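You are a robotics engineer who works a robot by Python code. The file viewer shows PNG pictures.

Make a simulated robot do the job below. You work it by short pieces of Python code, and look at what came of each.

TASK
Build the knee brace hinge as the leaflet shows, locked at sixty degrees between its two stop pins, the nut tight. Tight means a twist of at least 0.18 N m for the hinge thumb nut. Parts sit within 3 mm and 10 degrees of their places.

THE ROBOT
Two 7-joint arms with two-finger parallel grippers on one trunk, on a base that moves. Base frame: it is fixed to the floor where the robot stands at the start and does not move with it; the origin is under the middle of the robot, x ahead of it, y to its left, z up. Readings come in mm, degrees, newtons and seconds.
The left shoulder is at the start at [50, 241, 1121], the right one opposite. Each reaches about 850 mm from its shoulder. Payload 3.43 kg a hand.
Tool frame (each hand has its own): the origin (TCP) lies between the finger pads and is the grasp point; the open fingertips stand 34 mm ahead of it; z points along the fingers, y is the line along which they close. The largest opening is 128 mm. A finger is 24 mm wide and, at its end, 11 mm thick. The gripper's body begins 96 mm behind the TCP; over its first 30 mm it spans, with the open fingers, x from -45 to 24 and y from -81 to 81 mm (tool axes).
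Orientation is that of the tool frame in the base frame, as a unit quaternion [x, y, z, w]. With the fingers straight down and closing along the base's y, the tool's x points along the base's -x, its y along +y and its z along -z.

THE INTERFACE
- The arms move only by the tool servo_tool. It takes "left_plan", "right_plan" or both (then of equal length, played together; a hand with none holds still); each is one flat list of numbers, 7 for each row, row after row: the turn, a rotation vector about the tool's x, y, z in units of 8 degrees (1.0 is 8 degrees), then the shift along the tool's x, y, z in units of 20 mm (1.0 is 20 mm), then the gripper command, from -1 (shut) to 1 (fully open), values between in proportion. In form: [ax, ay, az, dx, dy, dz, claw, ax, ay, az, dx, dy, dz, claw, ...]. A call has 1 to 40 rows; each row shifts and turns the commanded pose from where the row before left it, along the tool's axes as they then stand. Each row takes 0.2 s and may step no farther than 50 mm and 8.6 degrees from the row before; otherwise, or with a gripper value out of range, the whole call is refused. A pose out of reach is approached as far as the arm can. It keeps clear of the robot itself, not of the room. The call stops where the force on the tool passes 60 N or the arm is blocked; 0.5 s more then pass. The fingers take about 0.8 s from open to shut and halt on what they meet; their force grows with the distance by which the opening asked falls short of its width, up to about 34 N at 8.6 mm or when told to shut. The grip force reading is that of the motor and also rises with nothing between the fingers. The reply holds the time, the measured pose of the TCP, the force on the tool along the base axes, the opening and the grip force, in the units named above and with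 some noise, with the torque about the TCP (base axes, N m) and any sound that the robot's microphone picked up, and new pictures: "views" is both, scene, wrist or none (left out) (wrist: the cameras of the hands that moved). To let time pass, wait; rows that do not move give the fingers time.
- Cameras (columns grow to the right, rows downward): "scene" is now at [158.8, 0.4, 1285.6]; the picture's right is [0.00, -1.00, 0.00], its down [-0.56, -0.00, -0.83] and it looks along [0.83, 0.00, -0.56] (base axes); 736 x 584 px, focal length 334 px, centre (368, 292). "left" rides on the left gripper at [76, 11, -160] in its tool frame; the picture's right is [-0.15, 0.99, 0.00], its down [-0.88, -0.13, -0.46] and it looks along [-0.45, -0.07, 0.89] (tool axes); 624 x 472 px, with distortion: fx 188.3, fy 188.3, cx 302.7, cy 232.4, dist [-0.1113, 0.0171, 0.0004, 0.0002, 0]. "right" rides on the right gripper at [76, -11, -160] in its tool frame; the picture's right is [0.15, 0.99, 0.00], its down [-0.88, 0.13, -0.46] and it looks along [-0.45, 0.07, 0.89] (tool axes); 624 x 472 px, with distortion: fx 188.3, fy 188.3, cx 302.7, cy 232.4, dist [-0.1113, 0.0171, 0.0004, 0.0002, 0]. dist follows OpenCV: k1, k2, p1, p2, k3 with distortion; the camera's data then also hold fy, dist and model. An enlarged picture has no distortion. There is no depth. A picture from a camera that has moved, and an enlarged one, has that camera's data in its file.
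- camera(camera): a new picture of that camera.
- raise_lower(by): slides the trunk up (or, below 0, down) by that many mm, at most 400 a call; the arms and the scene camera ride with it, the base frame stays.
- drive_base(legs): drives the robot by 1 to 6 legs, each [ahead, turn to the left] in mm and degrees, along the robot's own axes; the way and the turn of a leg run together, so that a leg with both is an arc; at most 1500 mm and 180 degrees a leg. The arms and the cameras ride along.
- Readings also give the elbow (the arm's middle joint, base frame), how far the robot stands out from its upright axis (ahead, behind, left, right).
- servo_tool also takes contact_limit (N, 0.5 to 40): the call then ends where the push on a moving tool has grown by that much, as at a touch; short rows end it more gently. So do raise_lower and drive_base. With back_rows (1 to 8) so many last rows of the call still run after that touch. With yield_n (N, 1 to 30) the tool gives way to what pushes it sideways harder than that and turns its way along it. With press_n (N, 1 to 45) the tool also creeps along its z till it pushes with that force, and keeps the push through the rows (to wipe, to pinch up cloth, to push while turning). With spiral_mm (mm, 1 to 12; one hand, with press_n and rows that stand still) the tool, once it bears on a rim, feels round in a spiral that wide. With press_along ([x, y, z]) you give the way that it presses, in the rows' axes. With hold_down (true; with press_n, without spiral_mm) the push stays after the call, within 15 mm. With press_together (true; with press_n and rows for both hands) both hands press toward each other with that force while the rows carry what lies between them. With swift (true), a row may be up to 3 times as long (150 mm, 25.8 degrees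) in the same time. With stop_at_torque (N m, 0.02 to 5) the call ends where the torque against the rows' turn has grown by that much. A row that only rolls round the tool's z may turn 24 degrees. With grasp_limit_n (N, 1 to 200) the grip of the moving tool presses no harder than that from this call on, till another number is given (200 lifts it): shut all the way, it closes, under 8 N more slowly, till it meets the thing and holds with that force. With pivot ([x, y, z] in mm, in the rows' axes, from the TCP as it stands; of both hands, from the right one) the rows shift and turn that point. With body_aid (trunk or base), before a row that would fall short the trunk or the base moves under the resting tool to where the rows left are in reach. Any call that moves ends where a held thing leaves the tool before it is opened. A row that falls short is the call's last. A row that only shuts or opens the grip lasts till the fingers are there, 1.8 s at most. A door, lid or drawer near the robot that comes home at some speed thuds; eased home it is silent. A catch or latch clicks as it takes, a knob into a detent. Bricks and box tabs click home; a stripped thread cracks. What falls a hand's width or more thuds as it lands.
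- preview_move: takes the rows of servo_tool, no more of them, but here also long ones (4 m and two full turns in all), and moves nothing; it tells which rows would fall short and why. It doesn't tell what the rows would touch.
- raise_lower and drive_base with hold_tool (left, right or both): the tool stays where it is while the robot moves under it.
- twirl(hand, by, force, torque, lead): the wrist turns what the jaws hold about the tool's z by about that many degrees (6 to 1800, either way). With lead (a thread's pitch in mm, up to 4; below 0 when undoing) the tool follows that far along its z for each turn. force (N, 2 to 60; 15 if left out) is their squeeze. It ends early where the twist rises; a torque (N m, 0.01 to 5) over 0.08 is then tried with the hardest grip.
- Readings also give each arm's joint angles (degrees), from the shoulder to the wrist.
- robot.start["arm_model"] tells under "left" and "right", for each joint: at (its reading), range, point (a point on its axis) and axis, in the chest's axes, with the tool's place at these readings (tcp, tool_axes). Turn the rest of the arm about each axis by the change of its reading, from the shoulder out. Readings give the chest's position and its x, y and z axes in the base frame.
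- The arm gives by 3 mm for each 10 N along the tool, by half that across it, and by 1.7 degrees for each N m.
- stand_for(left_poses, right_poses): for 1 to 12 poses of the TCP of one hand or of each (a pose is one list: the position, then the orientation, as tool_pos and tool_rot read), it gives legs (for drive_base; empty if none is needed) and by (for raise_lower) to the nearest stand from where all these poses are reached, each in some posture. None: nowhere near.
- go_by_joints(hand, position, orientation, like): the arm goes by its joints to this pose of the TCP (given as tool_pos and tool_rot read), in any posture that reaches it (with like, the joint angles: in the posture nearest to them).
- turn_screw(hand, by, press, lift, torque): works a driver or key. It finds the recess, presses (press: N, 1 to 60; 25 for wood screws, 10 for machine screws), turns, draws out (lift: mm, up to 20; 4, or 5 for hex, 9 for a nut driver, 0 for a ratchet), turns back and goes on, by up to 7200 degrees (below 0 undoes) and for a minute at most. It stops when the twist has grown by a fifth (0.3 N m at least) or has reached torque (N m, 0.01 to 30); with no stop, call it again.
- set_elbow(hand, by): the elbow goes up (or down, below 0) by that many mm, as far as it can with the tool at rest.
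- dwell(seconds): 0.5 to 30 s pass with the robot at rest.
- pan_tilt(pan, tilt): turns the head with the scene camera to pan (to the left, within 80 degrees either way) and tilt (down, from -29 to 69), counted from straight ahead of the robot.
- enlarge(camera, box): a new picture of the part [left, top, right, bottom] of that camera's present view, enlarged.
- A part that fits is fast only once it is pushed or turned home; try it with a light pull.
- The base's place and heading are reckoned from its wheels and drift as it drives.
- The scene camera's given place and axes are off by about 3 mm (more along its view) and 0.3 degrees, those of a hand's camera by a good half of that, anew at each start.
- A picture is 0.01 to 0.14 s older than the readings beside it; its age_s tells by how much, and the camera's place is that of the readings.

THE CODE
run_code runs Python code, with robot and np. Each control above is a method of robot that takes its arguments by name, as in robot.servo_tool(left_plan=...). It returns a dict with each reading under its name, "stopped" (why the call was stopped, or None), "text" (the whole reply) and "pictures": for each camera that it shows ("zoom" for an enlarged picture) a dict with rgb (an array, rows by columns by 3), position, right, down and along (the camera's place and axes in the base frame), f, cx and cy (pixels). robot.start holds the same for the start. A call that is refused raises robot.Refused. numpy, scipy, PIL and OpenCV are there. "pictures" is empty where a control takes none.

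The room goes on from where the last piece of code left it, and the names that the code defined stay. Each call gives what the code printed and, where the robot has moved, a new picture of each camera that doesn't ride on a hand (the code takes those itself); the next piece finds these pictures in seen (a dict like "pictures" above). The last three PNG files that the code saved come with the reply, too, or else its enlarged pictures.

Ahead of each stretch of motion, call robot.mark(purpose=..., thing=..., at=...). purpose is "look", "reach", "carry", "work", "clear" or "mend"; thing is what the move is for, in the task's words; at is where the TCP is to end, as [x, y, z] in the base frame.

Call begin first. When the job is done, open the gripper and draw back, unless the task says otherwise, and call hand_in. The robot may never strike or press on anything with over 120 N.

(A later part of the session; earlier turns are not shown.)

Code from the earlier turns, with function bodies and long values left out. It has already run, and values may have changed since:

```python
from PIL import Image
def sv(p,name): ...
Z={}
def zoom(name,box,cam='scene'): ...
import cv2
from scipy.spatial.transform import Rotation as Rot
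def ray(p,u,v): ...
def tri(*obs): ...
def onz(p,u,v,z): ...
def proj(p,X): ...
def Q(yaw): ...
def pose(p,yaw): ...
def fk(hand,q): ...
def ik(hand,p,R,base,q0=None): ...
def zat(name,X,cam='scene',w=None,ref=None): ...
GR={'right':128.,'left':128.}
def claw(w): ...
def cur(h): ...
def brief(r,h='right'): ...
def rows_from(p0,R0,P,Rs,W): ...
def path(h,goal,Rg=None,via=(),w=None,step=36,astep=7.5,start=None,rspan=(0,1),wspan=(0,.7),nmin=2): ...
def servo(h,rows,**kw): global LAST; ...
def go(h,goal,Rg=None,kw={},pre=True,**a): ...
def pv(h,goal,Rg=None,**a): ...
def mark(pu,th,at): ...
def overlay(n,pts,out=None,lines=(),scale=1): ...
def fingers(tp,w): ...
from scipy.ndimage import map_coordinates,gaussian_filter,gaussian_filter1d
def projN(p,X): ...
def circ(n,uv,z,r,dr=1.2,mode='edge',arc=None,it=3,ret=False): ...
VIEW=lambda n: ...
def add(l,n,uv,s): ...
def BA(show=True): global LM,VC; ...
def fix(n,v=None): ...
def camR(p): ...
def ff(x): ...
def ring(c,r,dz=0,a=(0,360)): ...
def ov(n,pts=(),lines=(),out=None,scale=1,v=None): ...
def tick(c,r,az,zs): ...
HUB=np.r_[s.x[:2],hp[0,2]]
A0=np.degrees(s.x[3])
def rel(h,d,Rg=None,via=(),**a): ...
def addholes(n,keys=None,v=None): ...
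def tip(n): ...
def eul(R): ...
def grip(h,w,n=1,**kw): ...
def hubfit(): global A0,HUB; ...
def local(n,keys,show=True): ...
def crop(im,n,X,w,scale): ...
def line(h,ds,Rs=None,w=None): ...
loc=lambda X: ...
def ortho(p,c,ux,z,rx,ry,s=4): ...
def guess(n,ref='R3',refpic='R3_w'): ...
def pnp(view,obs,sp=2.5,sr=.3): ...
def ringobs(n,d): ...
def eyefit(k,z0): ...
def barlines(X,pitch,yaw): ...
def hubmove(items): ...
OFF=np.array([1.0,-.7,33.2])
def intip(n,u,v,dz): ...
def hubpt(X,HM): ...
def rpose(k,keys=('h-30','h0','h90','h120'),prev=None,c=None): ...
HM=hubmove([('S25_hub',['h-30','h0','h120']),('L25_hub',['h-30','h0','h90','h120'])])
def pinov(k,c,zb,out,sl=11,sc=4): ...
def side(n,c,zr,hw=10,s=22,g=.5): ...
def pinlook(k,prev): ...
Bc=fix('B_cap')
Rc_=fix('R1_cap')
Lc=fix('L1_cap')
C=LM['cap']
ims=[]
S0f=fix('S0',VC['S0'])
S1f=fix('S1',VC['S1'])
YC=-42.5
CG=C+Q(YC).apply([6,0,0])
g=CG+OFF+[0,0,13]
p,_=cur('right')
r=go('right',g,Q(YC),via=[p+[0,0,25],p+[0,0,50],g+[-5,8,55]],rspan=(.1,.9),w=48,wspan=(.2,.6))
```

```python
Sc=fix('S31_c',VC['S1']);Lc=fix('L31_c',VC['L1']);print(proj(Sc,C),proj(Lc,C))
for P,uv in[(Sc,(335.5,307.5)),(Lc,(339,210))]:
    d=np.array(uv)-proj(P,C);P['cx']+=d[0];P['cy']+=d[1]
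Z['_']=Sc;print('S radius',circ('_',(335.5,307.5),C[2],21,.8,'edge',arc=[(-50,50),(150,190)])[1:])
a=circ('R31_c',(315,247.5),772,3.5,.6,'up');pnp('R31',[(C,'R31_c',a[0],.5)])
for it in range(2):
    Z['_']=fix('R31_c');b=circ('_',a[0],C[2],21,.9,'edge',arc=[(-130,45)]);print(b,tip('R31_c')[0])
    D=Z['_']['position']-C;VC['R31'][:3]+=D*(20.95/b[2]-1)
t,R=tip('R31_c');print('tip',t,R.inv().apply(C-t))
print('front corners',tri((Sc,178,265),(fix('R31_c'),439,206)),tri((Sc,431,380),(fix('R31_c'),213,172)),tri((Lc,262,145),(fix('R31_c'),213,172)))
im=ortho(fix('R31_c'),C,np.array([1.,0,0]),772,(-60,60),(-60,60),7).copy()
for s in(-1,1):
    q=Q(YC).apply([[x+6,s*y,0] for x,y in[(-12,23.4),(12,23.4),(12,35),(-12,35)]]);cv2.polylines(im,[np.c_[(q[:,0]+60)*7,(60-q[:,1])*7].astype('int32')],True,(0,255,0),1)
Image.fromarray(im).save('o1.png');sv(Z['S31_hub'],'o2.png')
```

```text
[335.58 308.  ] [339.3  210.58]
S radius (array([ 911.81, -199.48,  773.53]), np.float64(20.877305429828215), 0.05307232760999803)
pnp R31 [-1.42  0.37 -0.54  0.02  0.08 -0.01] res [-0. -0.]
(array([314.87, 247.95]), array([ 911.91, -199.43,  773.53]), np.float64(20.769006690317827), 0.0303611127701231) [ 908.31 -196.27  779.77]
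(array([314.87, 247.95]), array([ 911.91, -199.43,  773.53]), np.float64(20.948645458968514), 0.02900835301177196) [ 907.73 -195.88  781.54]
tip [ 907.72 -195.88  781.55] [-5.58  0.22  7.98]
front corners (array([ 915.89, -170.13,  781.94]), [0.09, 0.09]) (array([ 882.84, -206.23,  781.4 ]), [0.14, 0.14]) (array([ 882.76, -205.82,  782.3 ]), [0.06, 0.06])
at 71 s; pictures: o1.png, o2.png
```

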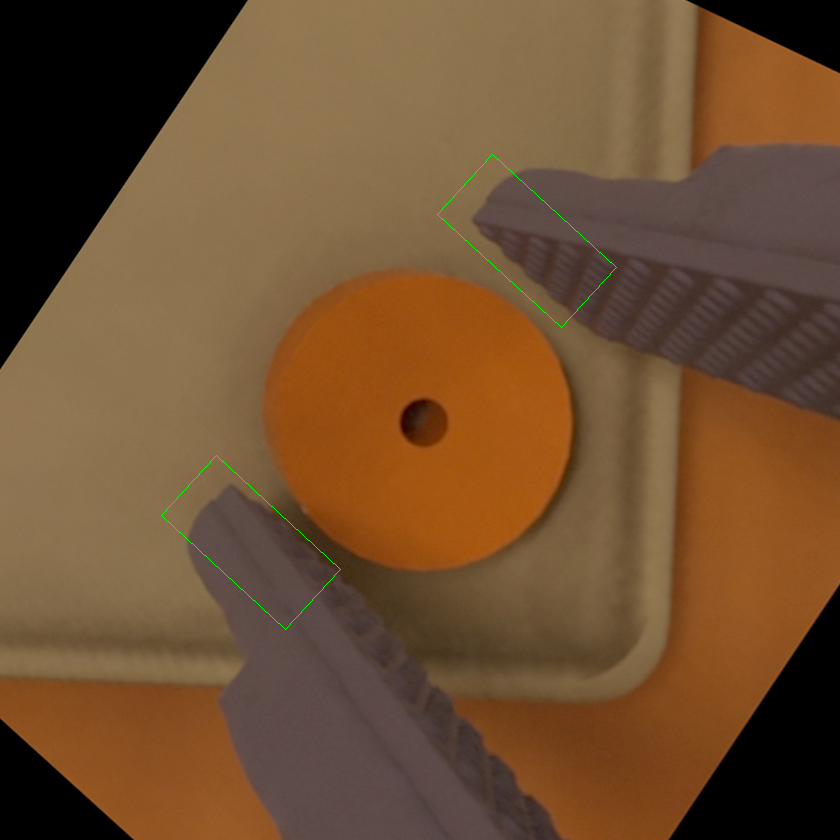

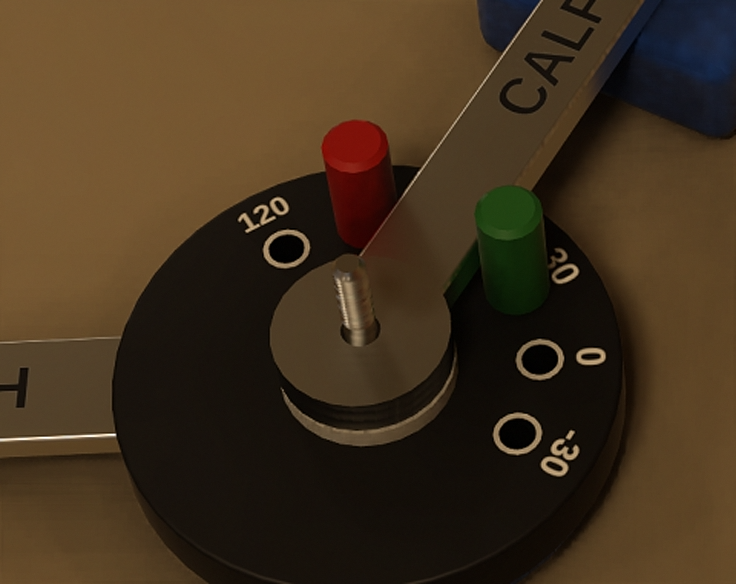

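```python
d=R.apply([-.8,.2,0])
r=servo('right',line('right',[[d[0],d[1],-z] for z in[3,8,12.5,14.6,15.5]]),contact_limit=4)
zat('R32_c',C,'right',w=120);zat('S32_c',C+[0,0,8],w=60)
def captip(k):
    n=f'R{k}_c';im=Z[n]['rgb'].astype(float);m=((im[...,0]>70)&(im[...,0]>2.2*im[...,1])&(im[...,2]<20)).astype('uint8');m[380:]=0;m[:,:170]=0;m[:,470:]=0
    ys,xs=np.nonzero(m);u,v=np.median(xs),np.median(ys)
    g=gaussian_filter(im.sum(-1),7)[int(v)-30:int(v)+30,int(u)-30:int(u)+30];j,i=np.unravel_index(g.argmin(),g.shape)
    a=circ(n,(int(u)-30+i,int(v)-30+j+3),772,3.5,1.3,'up');pnp(f'R{k}',[(C,n,a[0],.5)])
    for it in range(2):
        Z['_']=fix(n);b=circ('_',a[0],C[2],21,.9,'edge',arc=[(-110,25)]);D=Z['_']['position']-C;VC[f'R{k}'][:3]+=D*(20.95/b[2]-1)
    t,R=tip(n);print('tip',t,R.inv().apply(C-t),b)
captip(32)
```

```text
right t 72.4 pos [910.7, -197.6, 799.4] yaw,ry,rx [-42.31   0.17   0.19] F [-0.9, -0.1, 0.4] T [0.02, -0.02, 0.02] w 46.8 gf 0.0 stop None
pnp R32 [-1.27  0.34 -0.52  0.02  0.07 -0.01] res [-0. -0.]
tip [ 908.26 -196.44  766.22] [-4.7   0.23 -7.34] (array([315.9, 244.8]), array([ 911.88, -199.38,  773.53]), np.float64(20.949035972338216), 0.03020155440377792)
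at 72 s; pictures: scene, R32_c.png, S32_c.png
```

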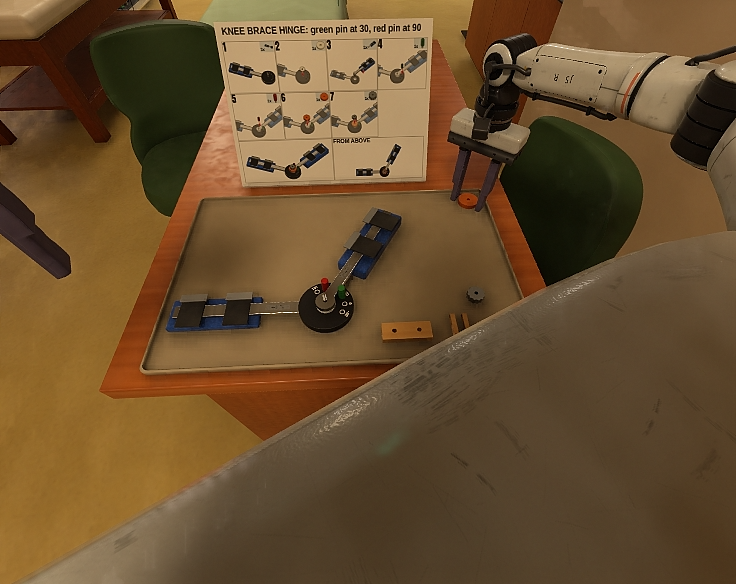

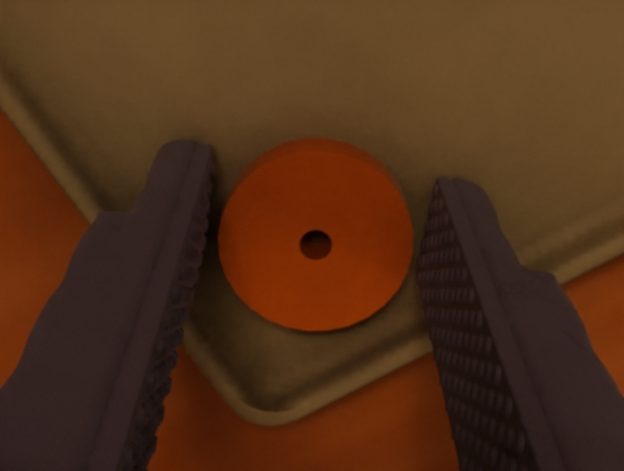

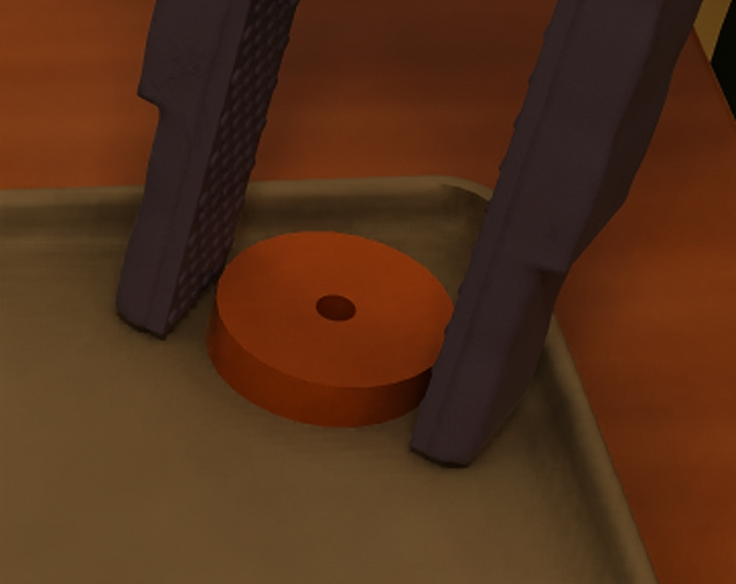

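```python
r=grip('right',0,grasp_limit_n=26)
if 39<r['right_width']<43.5:
    p,_=cur('right');g=hubpt(HUB,HM)+Q(-38).apply([4.7,-.3,0])+[1.8,-1.2,0];g[2]=p[2]+59.5
    mark('carry','orange cap',g-[0,0,26.5])
    r=go('right',g,Q(-38),via=[p+[0,0,25],p+[0,0,76],g+[4,-5,18]],rspan=(.15,.9))
    zat('S33_hub',HUB+[5,0,20],w=80);zat('L33_hub',HUB+[0,0,20],'left',w=55);zat('R33_hub',HUB+[0,0,20],'right',w=115)
```

```text
right t 73.2 pos [910.8, -197.5, 799.4] yaw,ry,rx [-42.31   0.02   0.25] F [0.3, 0.6, -0.2] T [0.0, 0.0, 0.01] w 40.2 gf 24.0 stop None
right t 77.7 pos [661.5, 112.9, 859.1] yaw,ry,rx [-38.17  -0.04   0.11] F [-0.1, 1.1, -0.9] T [-0.01, -0.02, -0.01] w 40.2 gf 22.6 stop None
at 78 s; pictures: scene, S33_hub.png, L33_hub.png, R33_hub.png
```

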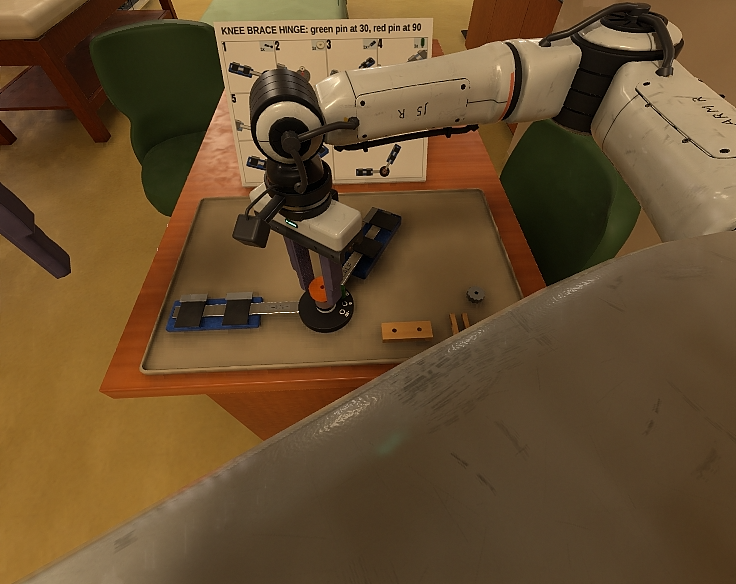

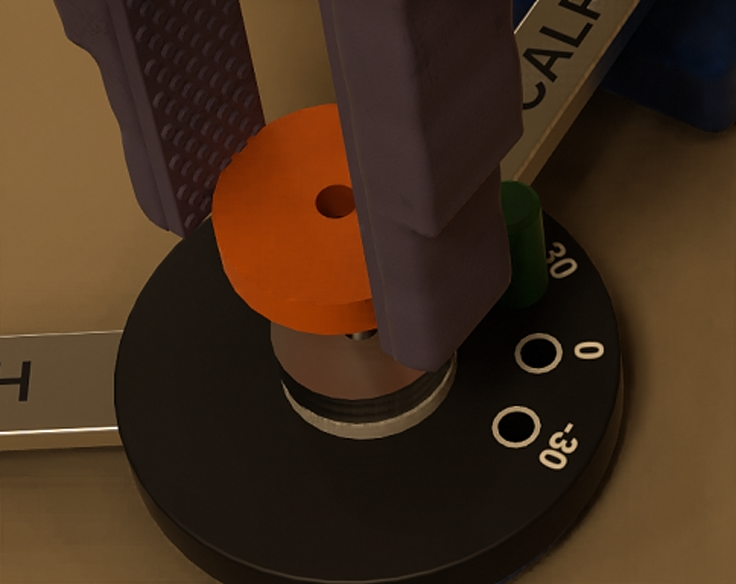

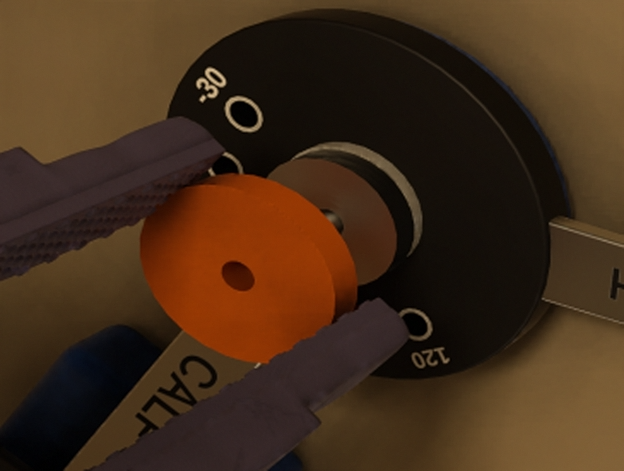

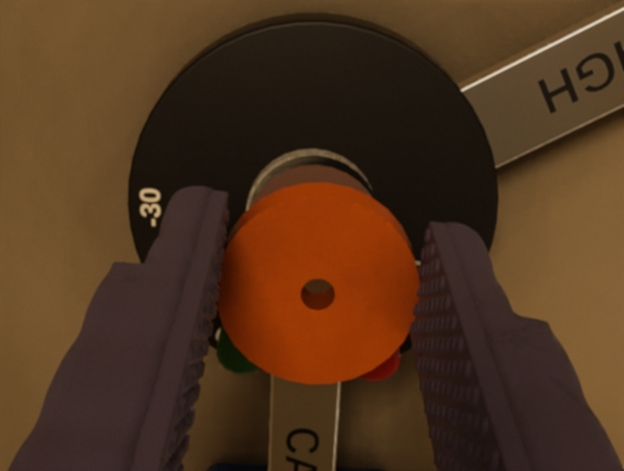

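```python
local('S33_hub',['h-30','h0']);local('L33_hub',['h-30'])
a=circ('S33_hub*',(336,201),834,3.5,.5,'up',arc=[(-50,230)]);b=circ('L33_hub*',(237.5,276),834,3.5,.5,'up')
X,e=tri(('S33_hub*',*a[0]),('L33_hub*',*b[0]));print(a,b,X,e,X-HUB,sep='\n')
L=[ring(X,21),ring(X,21,-9),ring(X,3.5)]
Image.fromarray(np.hstack([crop(overlay(n,[],None,L,2),n,X,620,2) for n in['S33_hub*','L33_hub*']])).save('o1.png')
```

```text
S33_hub shift px [[3.5, -1.2], [3.4, -1.3]]
L33_hub shift px [[-2.7, 0.7]]
(array([336.38, 201.59]), array([663.01, 111.43, 834.  ]), np.float64(3.509378971905117), 0.017261682568028958)
(array([238.05, 276.26]), array([663.49, 112.16, 834.  ]), np.float64(3.5095095413411896), 0.017844636219910948)
[663.91 111.54 832.92]
[0.09, 0.09]
[ 1.4   0.26 47.42]
at 78 s; pictures: o1.png
```

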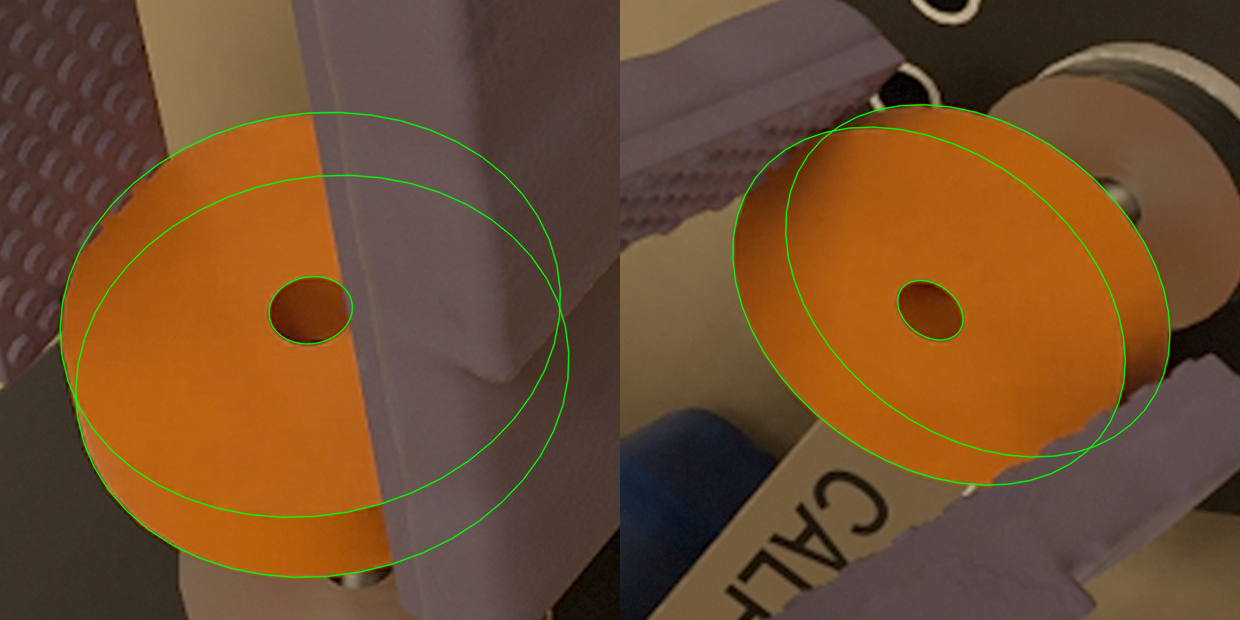

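```python
ds=[[-1.0,-.2,-1.5]]+[[-1.45,-.26,-z] for z in [3.5,5.5,8,11.5,15.5,18,19]]
r=servo('right',line('right',ds),contact_limit=5)
zat('S34_hub',HUB+[5,0,20],w=80);zat('L34_hub',HUB+[0,0,20],'left',w=55);zat('R34_hub',HUB+[0,0,20],'right',w=115)
local('S34_hub',['h-30','h0']);local('L34_hub',['h-30']);
```

```text
right t 79.7 pos [658.5, 113.1, 838.4] yaw,ry,rx [-38.17   0.11   0.04] F [-0.1, 0.7, 0.7] T [0.01, 0.02, 0.02] w 40.2 gf 23.6 stop None
S34_hub shift px [[3.8, -1.6], [3.1, -1.4]]
skip L34_hub h-30 4.577230219958519 0.4894943656970465
L34_hub shift px []
numpy/_core/fromnumeric.py:3860: RuntimeWarning: Mean of empty slice.
  return _methods._mean(a, axis=axis, dtype=dtype,
numpy/_core/_methods.py:144: RuntimeWarning: invalid value encountered in scalar divide
  ret = ret.dtype.type(ret / rcount)
Traceback (most recent call last):
  File "code74", line 5, in <module>
    local('S34_hub',['h-30','h0']);local('L34_hub',['h-30']);
                                   ~~~~~^^^^^^^^^^^^^^^^^^^^
  File "code26", line 9, in local
    d=np.mean(d,0);p['cx']+=d[0];p['cy']+=d[1];Z[n+'*']=p;return p
                            ~^^^
IndexError: invalid index to scalar variable.
at 80 s; pictures: scene, S34_hub.png, L34_hub.png, R34_hub.png
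```

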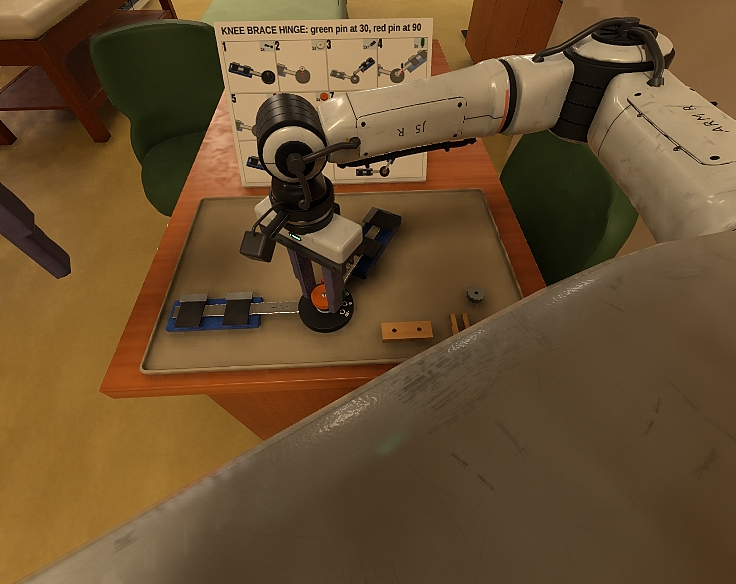

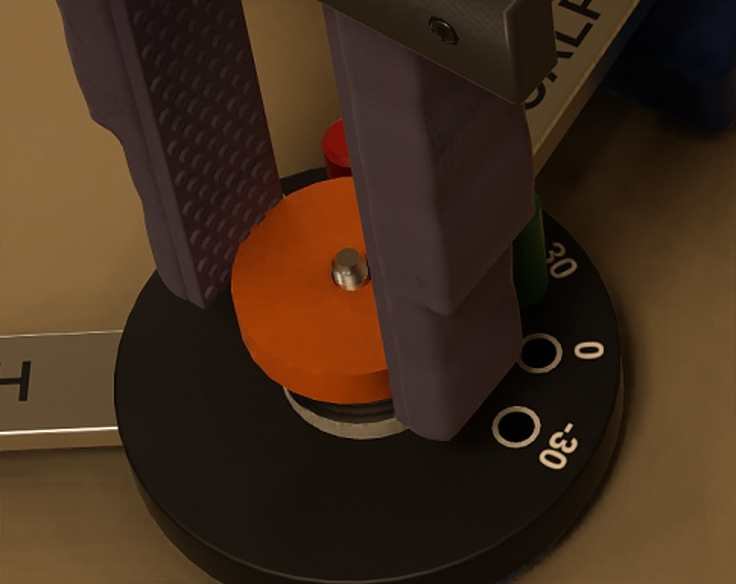

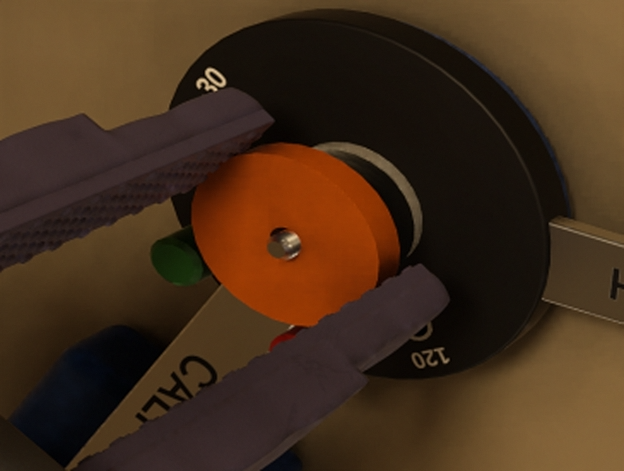

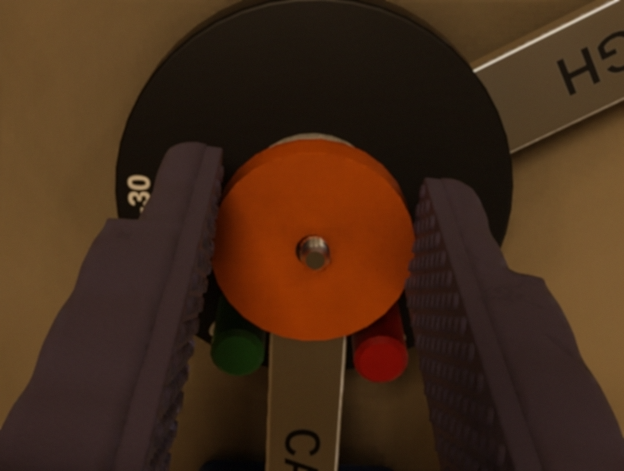

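```python
r=servo('right',line('right',[[0,0,-z] for z in [1.5,3.5,5.5,7.3,8.6]]),contact_limit=5)
zat('S35_hub',HUB+[5,0,20],w=80);zat('L35_hub',HUB+[0,0,20],'left',w=55);zat('R35_hub',HUB+[0,0,20],'right',w=115)
```

```text
right t 80.9 pos [659.8, 113.8, 832.5] yaw,ry,rx [-38.17   0.07   0.15] F [-0.4, -0.9, 2.6] T [-0.07, 0.02, -0.01] w 40.2 gf 23.2 stop None
at 81 s; pictures: scene, S35_hub.png, L35_hub.png, R35_hub.png
```

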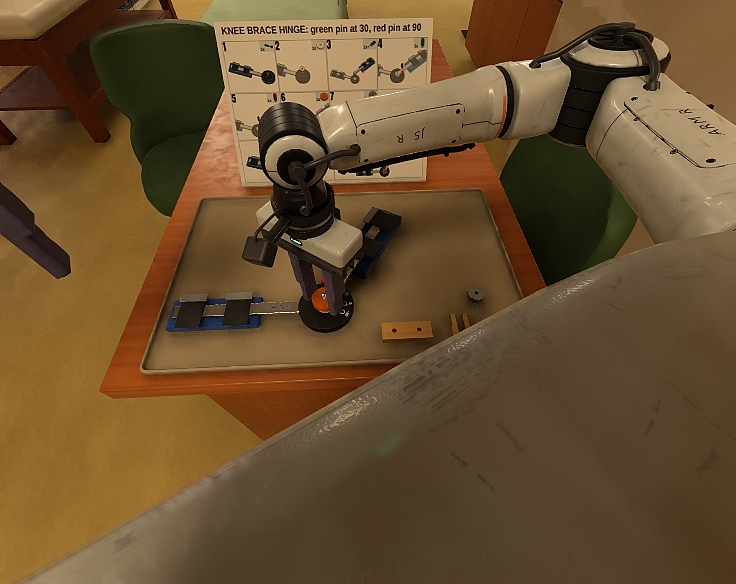

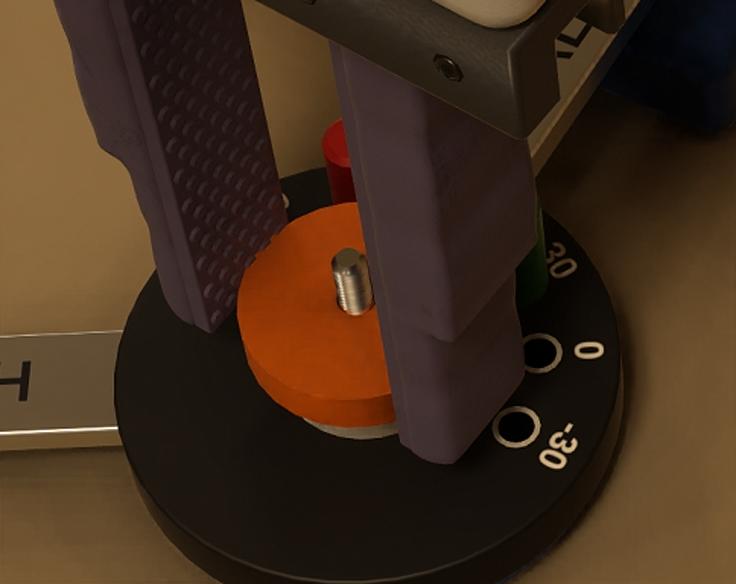

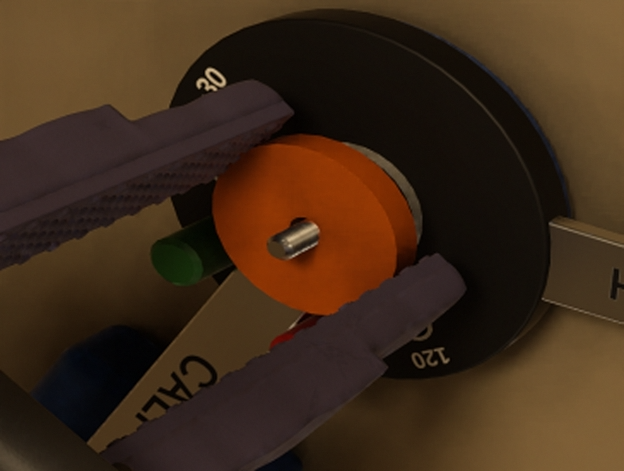

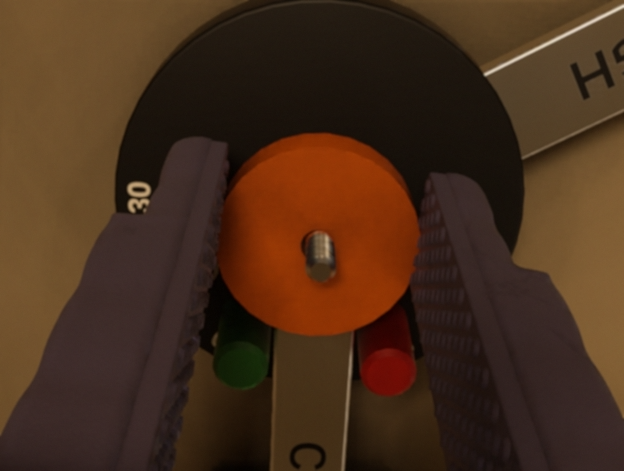

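```python
N=LM['nut'];ut=-np.array([np.cos(np.radians(A0)),np.sin(np.radians(A0)),0])
zat('S35_t',HUB+190*ut,w=122);zat('L35_t',HUB+190*ut,'left',w=104);zat('S35_n',N,w=50);zat('L35_n',N,'left',w=30)
St=fix('S35_t',VC['S1']);Lt=fix('L35_t',VC['L1'])
Image.fromarray(np.vstack([ortho(P,HUB,ut,783,(40,300),(-45,45),4) for P in(St,Lt)])).save('o1.png')
Image.fromarray(np.hstack([ortho(P,N,np.array([1.,0,0]),N[2],(-28,22),(-22,28),10) for P in(fix('S35_n',VC['S1']),fix('L35_n',VC['L1']),fix('A_nut'))])).save('o2.png')
S=robot.camera(camera='scene')['pictures']['scene'];Z['S35']=S;p,R=cur('right')
zoom('S35_h',[225,170,385,297]);ov('S35_h',[],[ring(p+[0,0,150],85),ring(p+[0,0,150],105)],'o3.png',1,VC['S1']);
```

```text
at 81 s; pictures: o2.png, S35_h.png, o3.png
```

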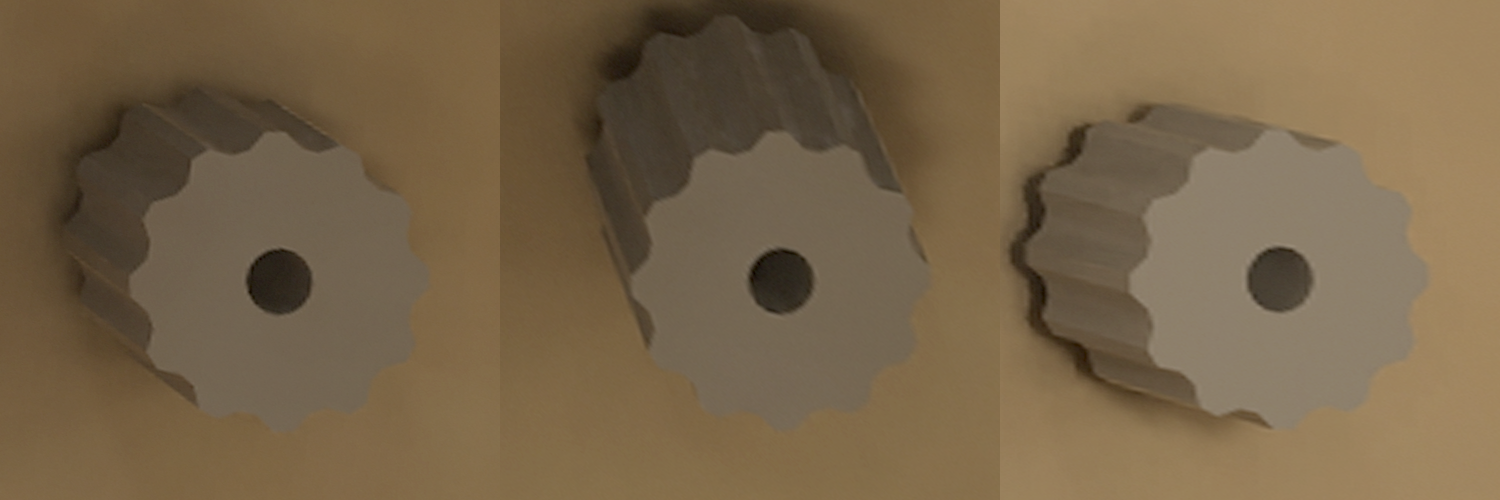

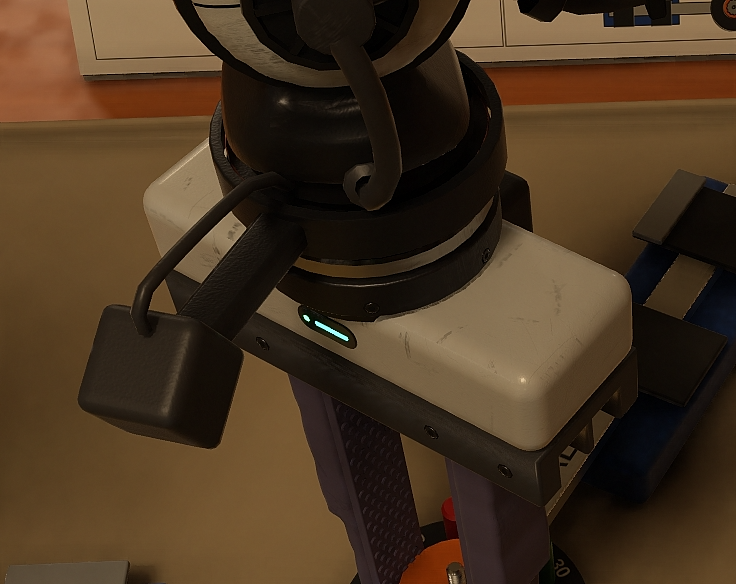

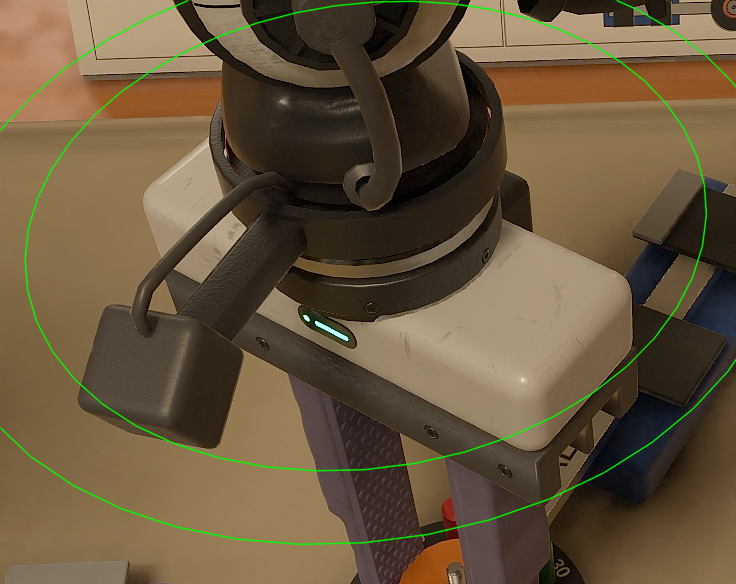

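View /workdir/runs/start0/o1.png

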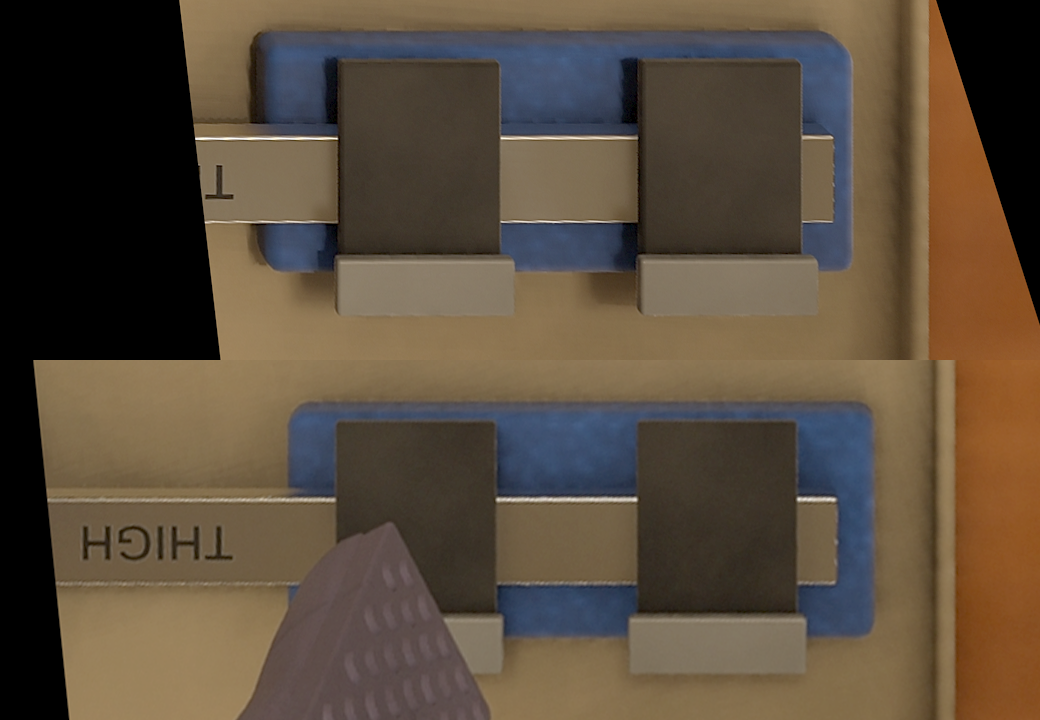

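```python
mark('clear','orange cap',cur('right')[0])
r=grip('right',48)
p,_=cur('right');g=N+OFF+[0,0,12]
HL=hubpt(HUB+221*ut,HM);gl=np.array([HL[0],HL[1],785+34+14])
kr=dict(via=[p+[0,0,25],p+[0,0,48],g+[0,6,50]],rspan=(.15,.9),w=42,wspan=(.4,.5))
kl=dict(via=[gl+[0,0,70]],w=0,wspan=(0,.6))
n=max(len(path('right',g,Q(16.5),**kr)[0]),len(path('left',gl,Q(20),**kl)[0]))//7
rr=path('right',g,Q(16.5),nmin=n,**kr)[0];rl=path('left',gl,Q(20),nmin=n,**kl)[0]
t=robot.preview_move(right_plan=rr,left_plan=rl)['text'];print(n,t)
if 'every row is in reach' in t:
    mark('reach','hinge thumb nut',g-[0,0,19.5])
    r=robot.servo_tool(right_plan=rr,left_plan=rl);LAST=r;GR['right']=42;GR['left']=0;brief(r);brief(r,'left')
    zat('S36_hub',HUB+[5,0,20],w=80);zat('S36_n',N+[0,0,8],w=70);zat('R36_hub',HUB+[0,0,10],'right',w=80)
    zat('L36_hub',HUB+[0,0,15],'left',w=90);zat('S36_t',HL+[0,0,10],w=90);zat('R36_n',N,'right',w=100)
```

```text
right t 81.7 pos [660.3, 113.2, 830.9] yaw,ry,rx [-38.17   0.11  -0.32] F [0.4, 0.6, 0.1] T [-0.02, 0.02, 0.02] w 48.5 gf 0.0 stop None
15 every row is in reach
right t 85.2 pos [665.8, -146.9, 824.8] yaw,ry,rx [16.44 -0.08  0.24] F [0.7, -0.4, 0.8] T [0.02, -0.02, -0.01] w 42.3 gf 0.2 stop None
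left t 85.2 pos [672.8, 331.2, 833.2] yaw,ry,rx [19.7  -0.11  0.02] F [0.3, -0.3, -0.4] T [0.0, 0.02, 0.05] w 0.0 gf 25.0 stop None
at 85 s; pictures: scene, L36_hub.png, S36_t.png, R36_n.png
```

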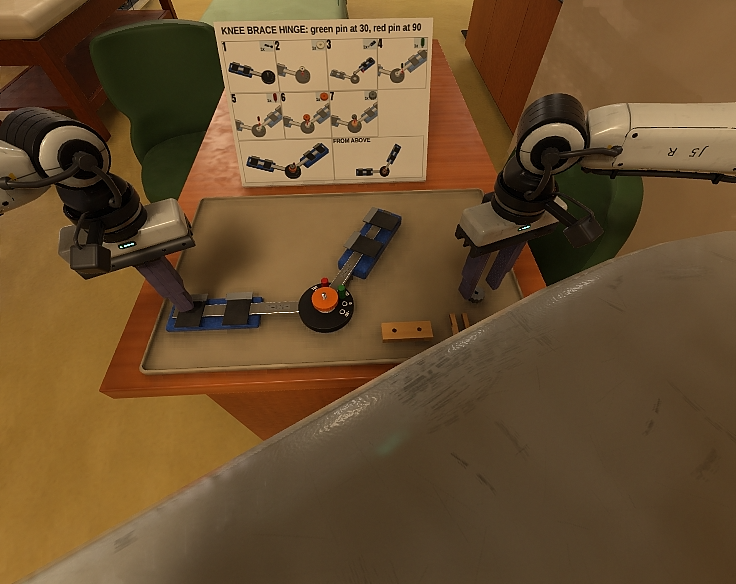

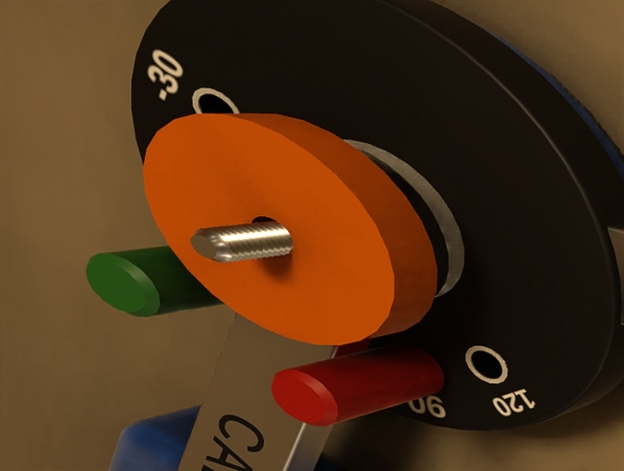

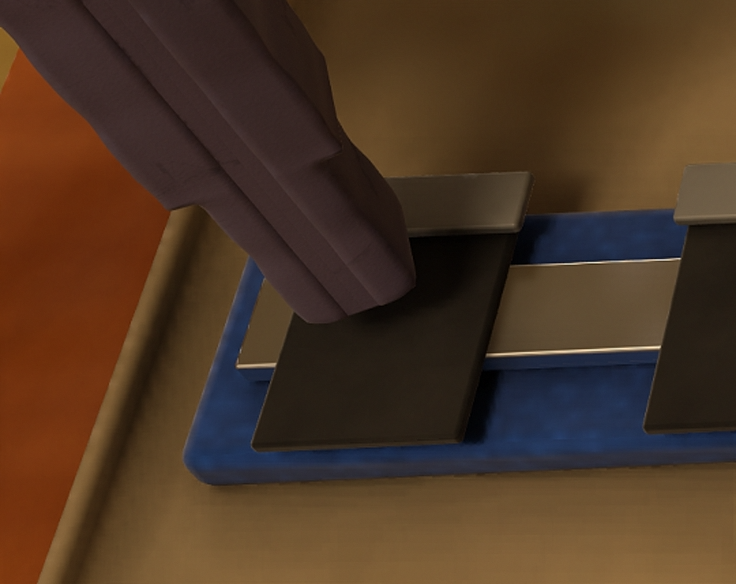

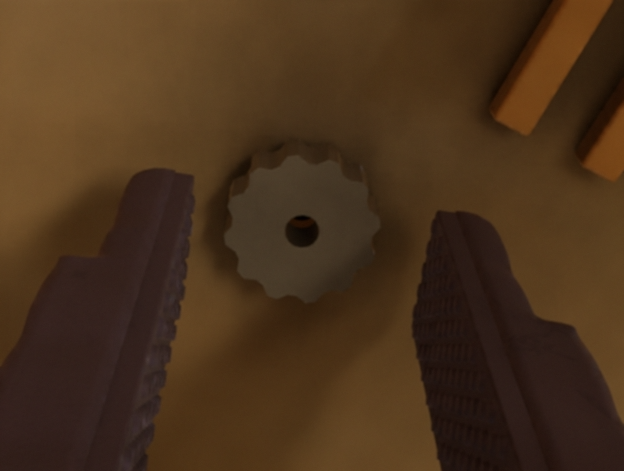

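```python
zoom('l7',[318,96,372,139]);zoom('l8',[268,150,318,190]);zat('R36_z',N-[0,0,5],'right',w=45)
g=lambda n:(255*(Z[n]['rgb']/255.)**.6).astype('uint8')
Image.fromarray(np.hstack([g('l7'),g('l8')])).save('o1.png')
Image.fromarray(g('R36_z')).save('o2.png')
Image.fromarray(np.hstack([g('S36_n'),g('S36_hub')])).save('o3.png')
```

```text
at 85 s; pictures: o1.png, o2.png, o3.png
```

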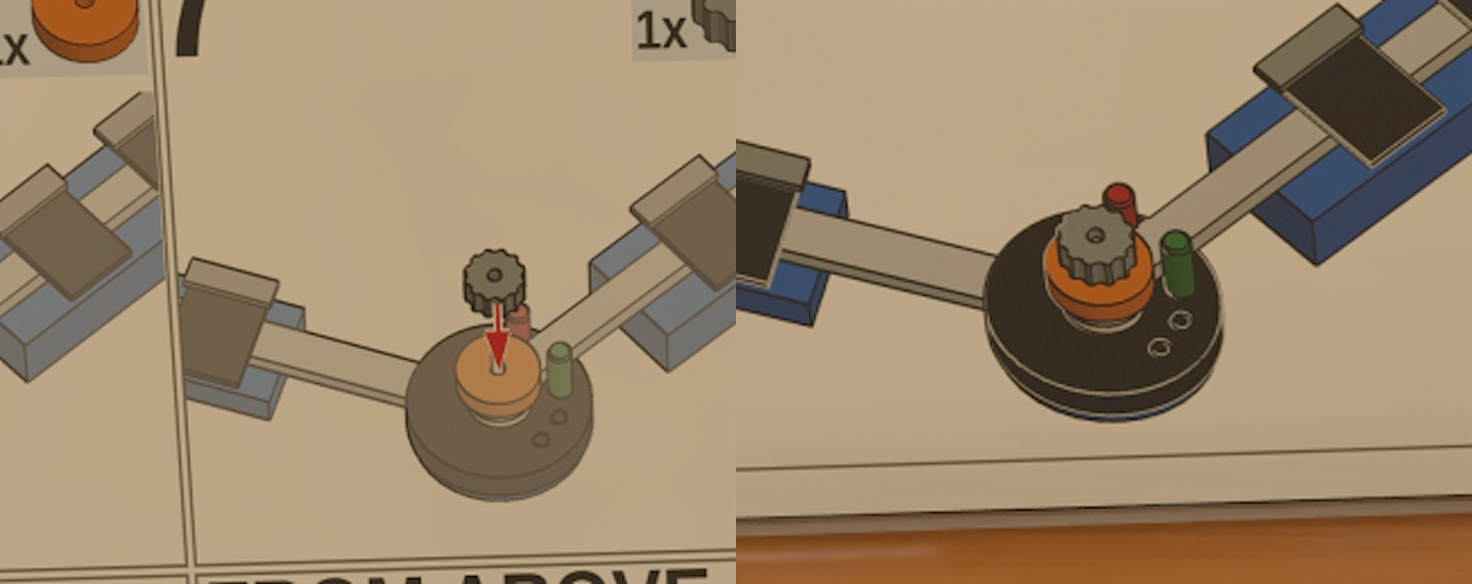

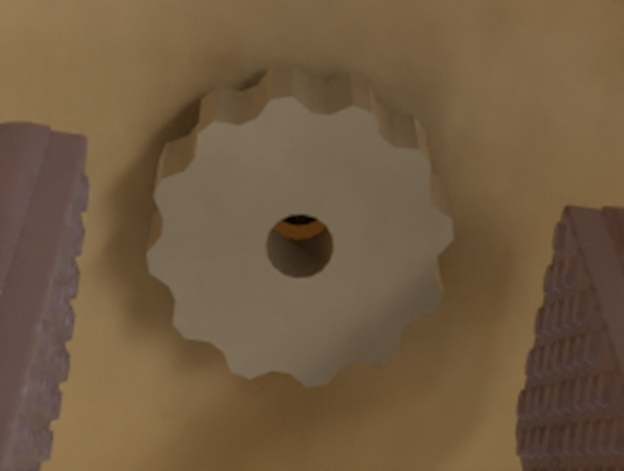

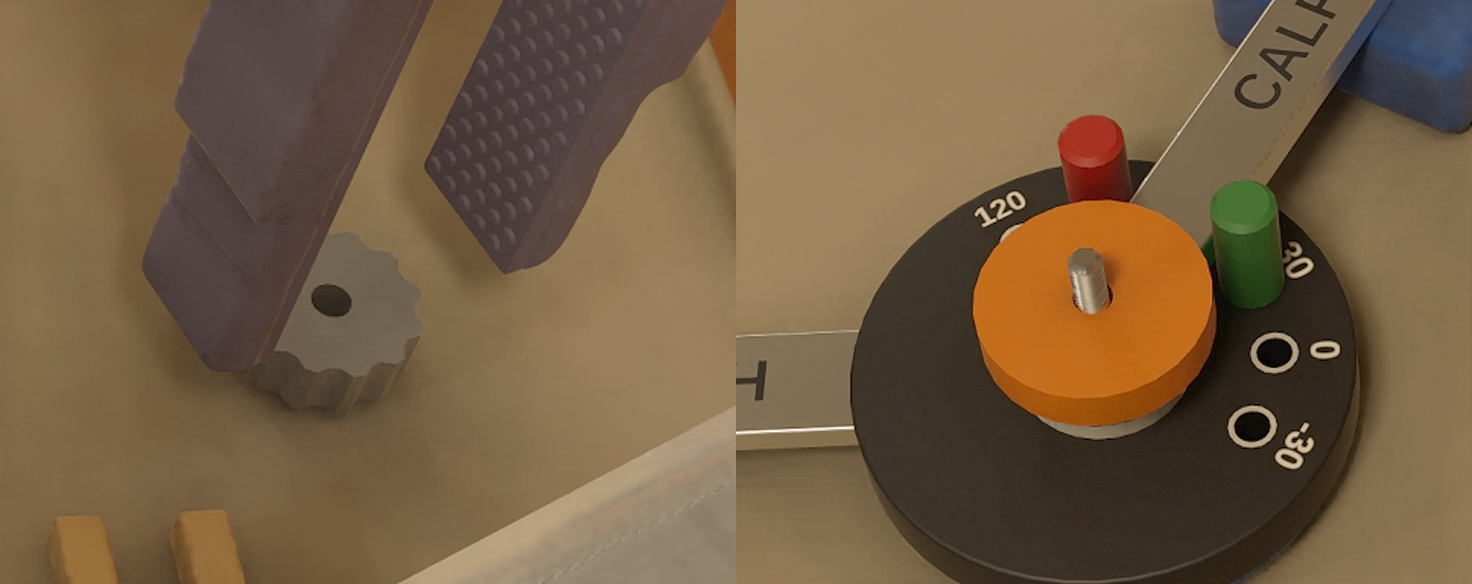

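```python
a=circ('R36_n',(302.5,231.5),779,3.25,.6,'up');pnp('R36',[(N,'R36_n',a[0],.5)])
Sn=fix('S36_n',VC['S1']);dd=np.array([331,300])-proj(Sn,N);Sn['cx']+=dd[0];Sn['cy']+=dd[1];print(dd)
c1=tri((Sn,504,273),(fix('R36_n'),194,176));print('corner',c1,tip('R36_n')[0])
dz=np.mean([c1[0][2],cur('right')[0][2]-33.2])-N[2];e=intip('R36_n',*a[0],dz);print(e)
p,R=cur('right');d=R.apply(e-[0,.3,0]);d[2]=-(dz+7.5)
rr=path('right',p+d,via=[p+[d[0],d[1],-8]],step=9)[0];n=len(rr)//7
rl=path('left',cur('left')[0]+[0,0,-10],nmin=n)[0]
r=robot.servo_tool(right_plan=rr,left_plan=rl);LAST=r;brief(r);brief(r,'left')
mark('work','thigh bar (hold it down)',cur('left')[0]-[0,0,4])
r=servo('left',[0,0,0,0,0,0,-1]*2,press_n=12,hold_down=True);print(r['text'].split('head pan')[1])
zat('S37_n',N+[0,0,8],w=70);zat('S37_t',HL+[0,0,10],w=90);zat('R37_n',N,'right',w=100)
```

```text
pnp R36 [ 0.3   1.31  0.31  0.07 -0.02  0.02] res [0. 0.]
[ 0.69 -0.52]
corner (array([ 660.03, -168.76,  792.69]), [0.0, 0.0]) [ 665.87 -144.46  790.01]
[-0.26 -0.67 11.83]
right t 86.3 pos [666.0, -147.7, 805.1] yaw,ry,rx [16.44 -0.08  0.24] F [0.0, -0.8, -0.3] T [-0.02, 0.01, 0.01] w 42.3 gf 0.1 stop None
left t 86.3 pos [674.3, 330.7, 821.6] yaw,ry,rx [19.81 -0.09  0.13] F [-0.3, -0.4, 0.0] T [-0.02, 0.03, 0.01] w 0.0 gf 24.7 stop None
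left t 87.0 pos [673.4, 332.3, 820.3] yaw,ry,rx [19.81 -0.09  0.13] F [-1.6, 1.3, 12.3] T [-0.01, 0.14, -0.03] w 0.0 gf 24.5 stop None
, tilt: [-29.9, 54.9]
at 87 s; pictures: scene, S37_n.png, S37_t.png, R37_n.png
```

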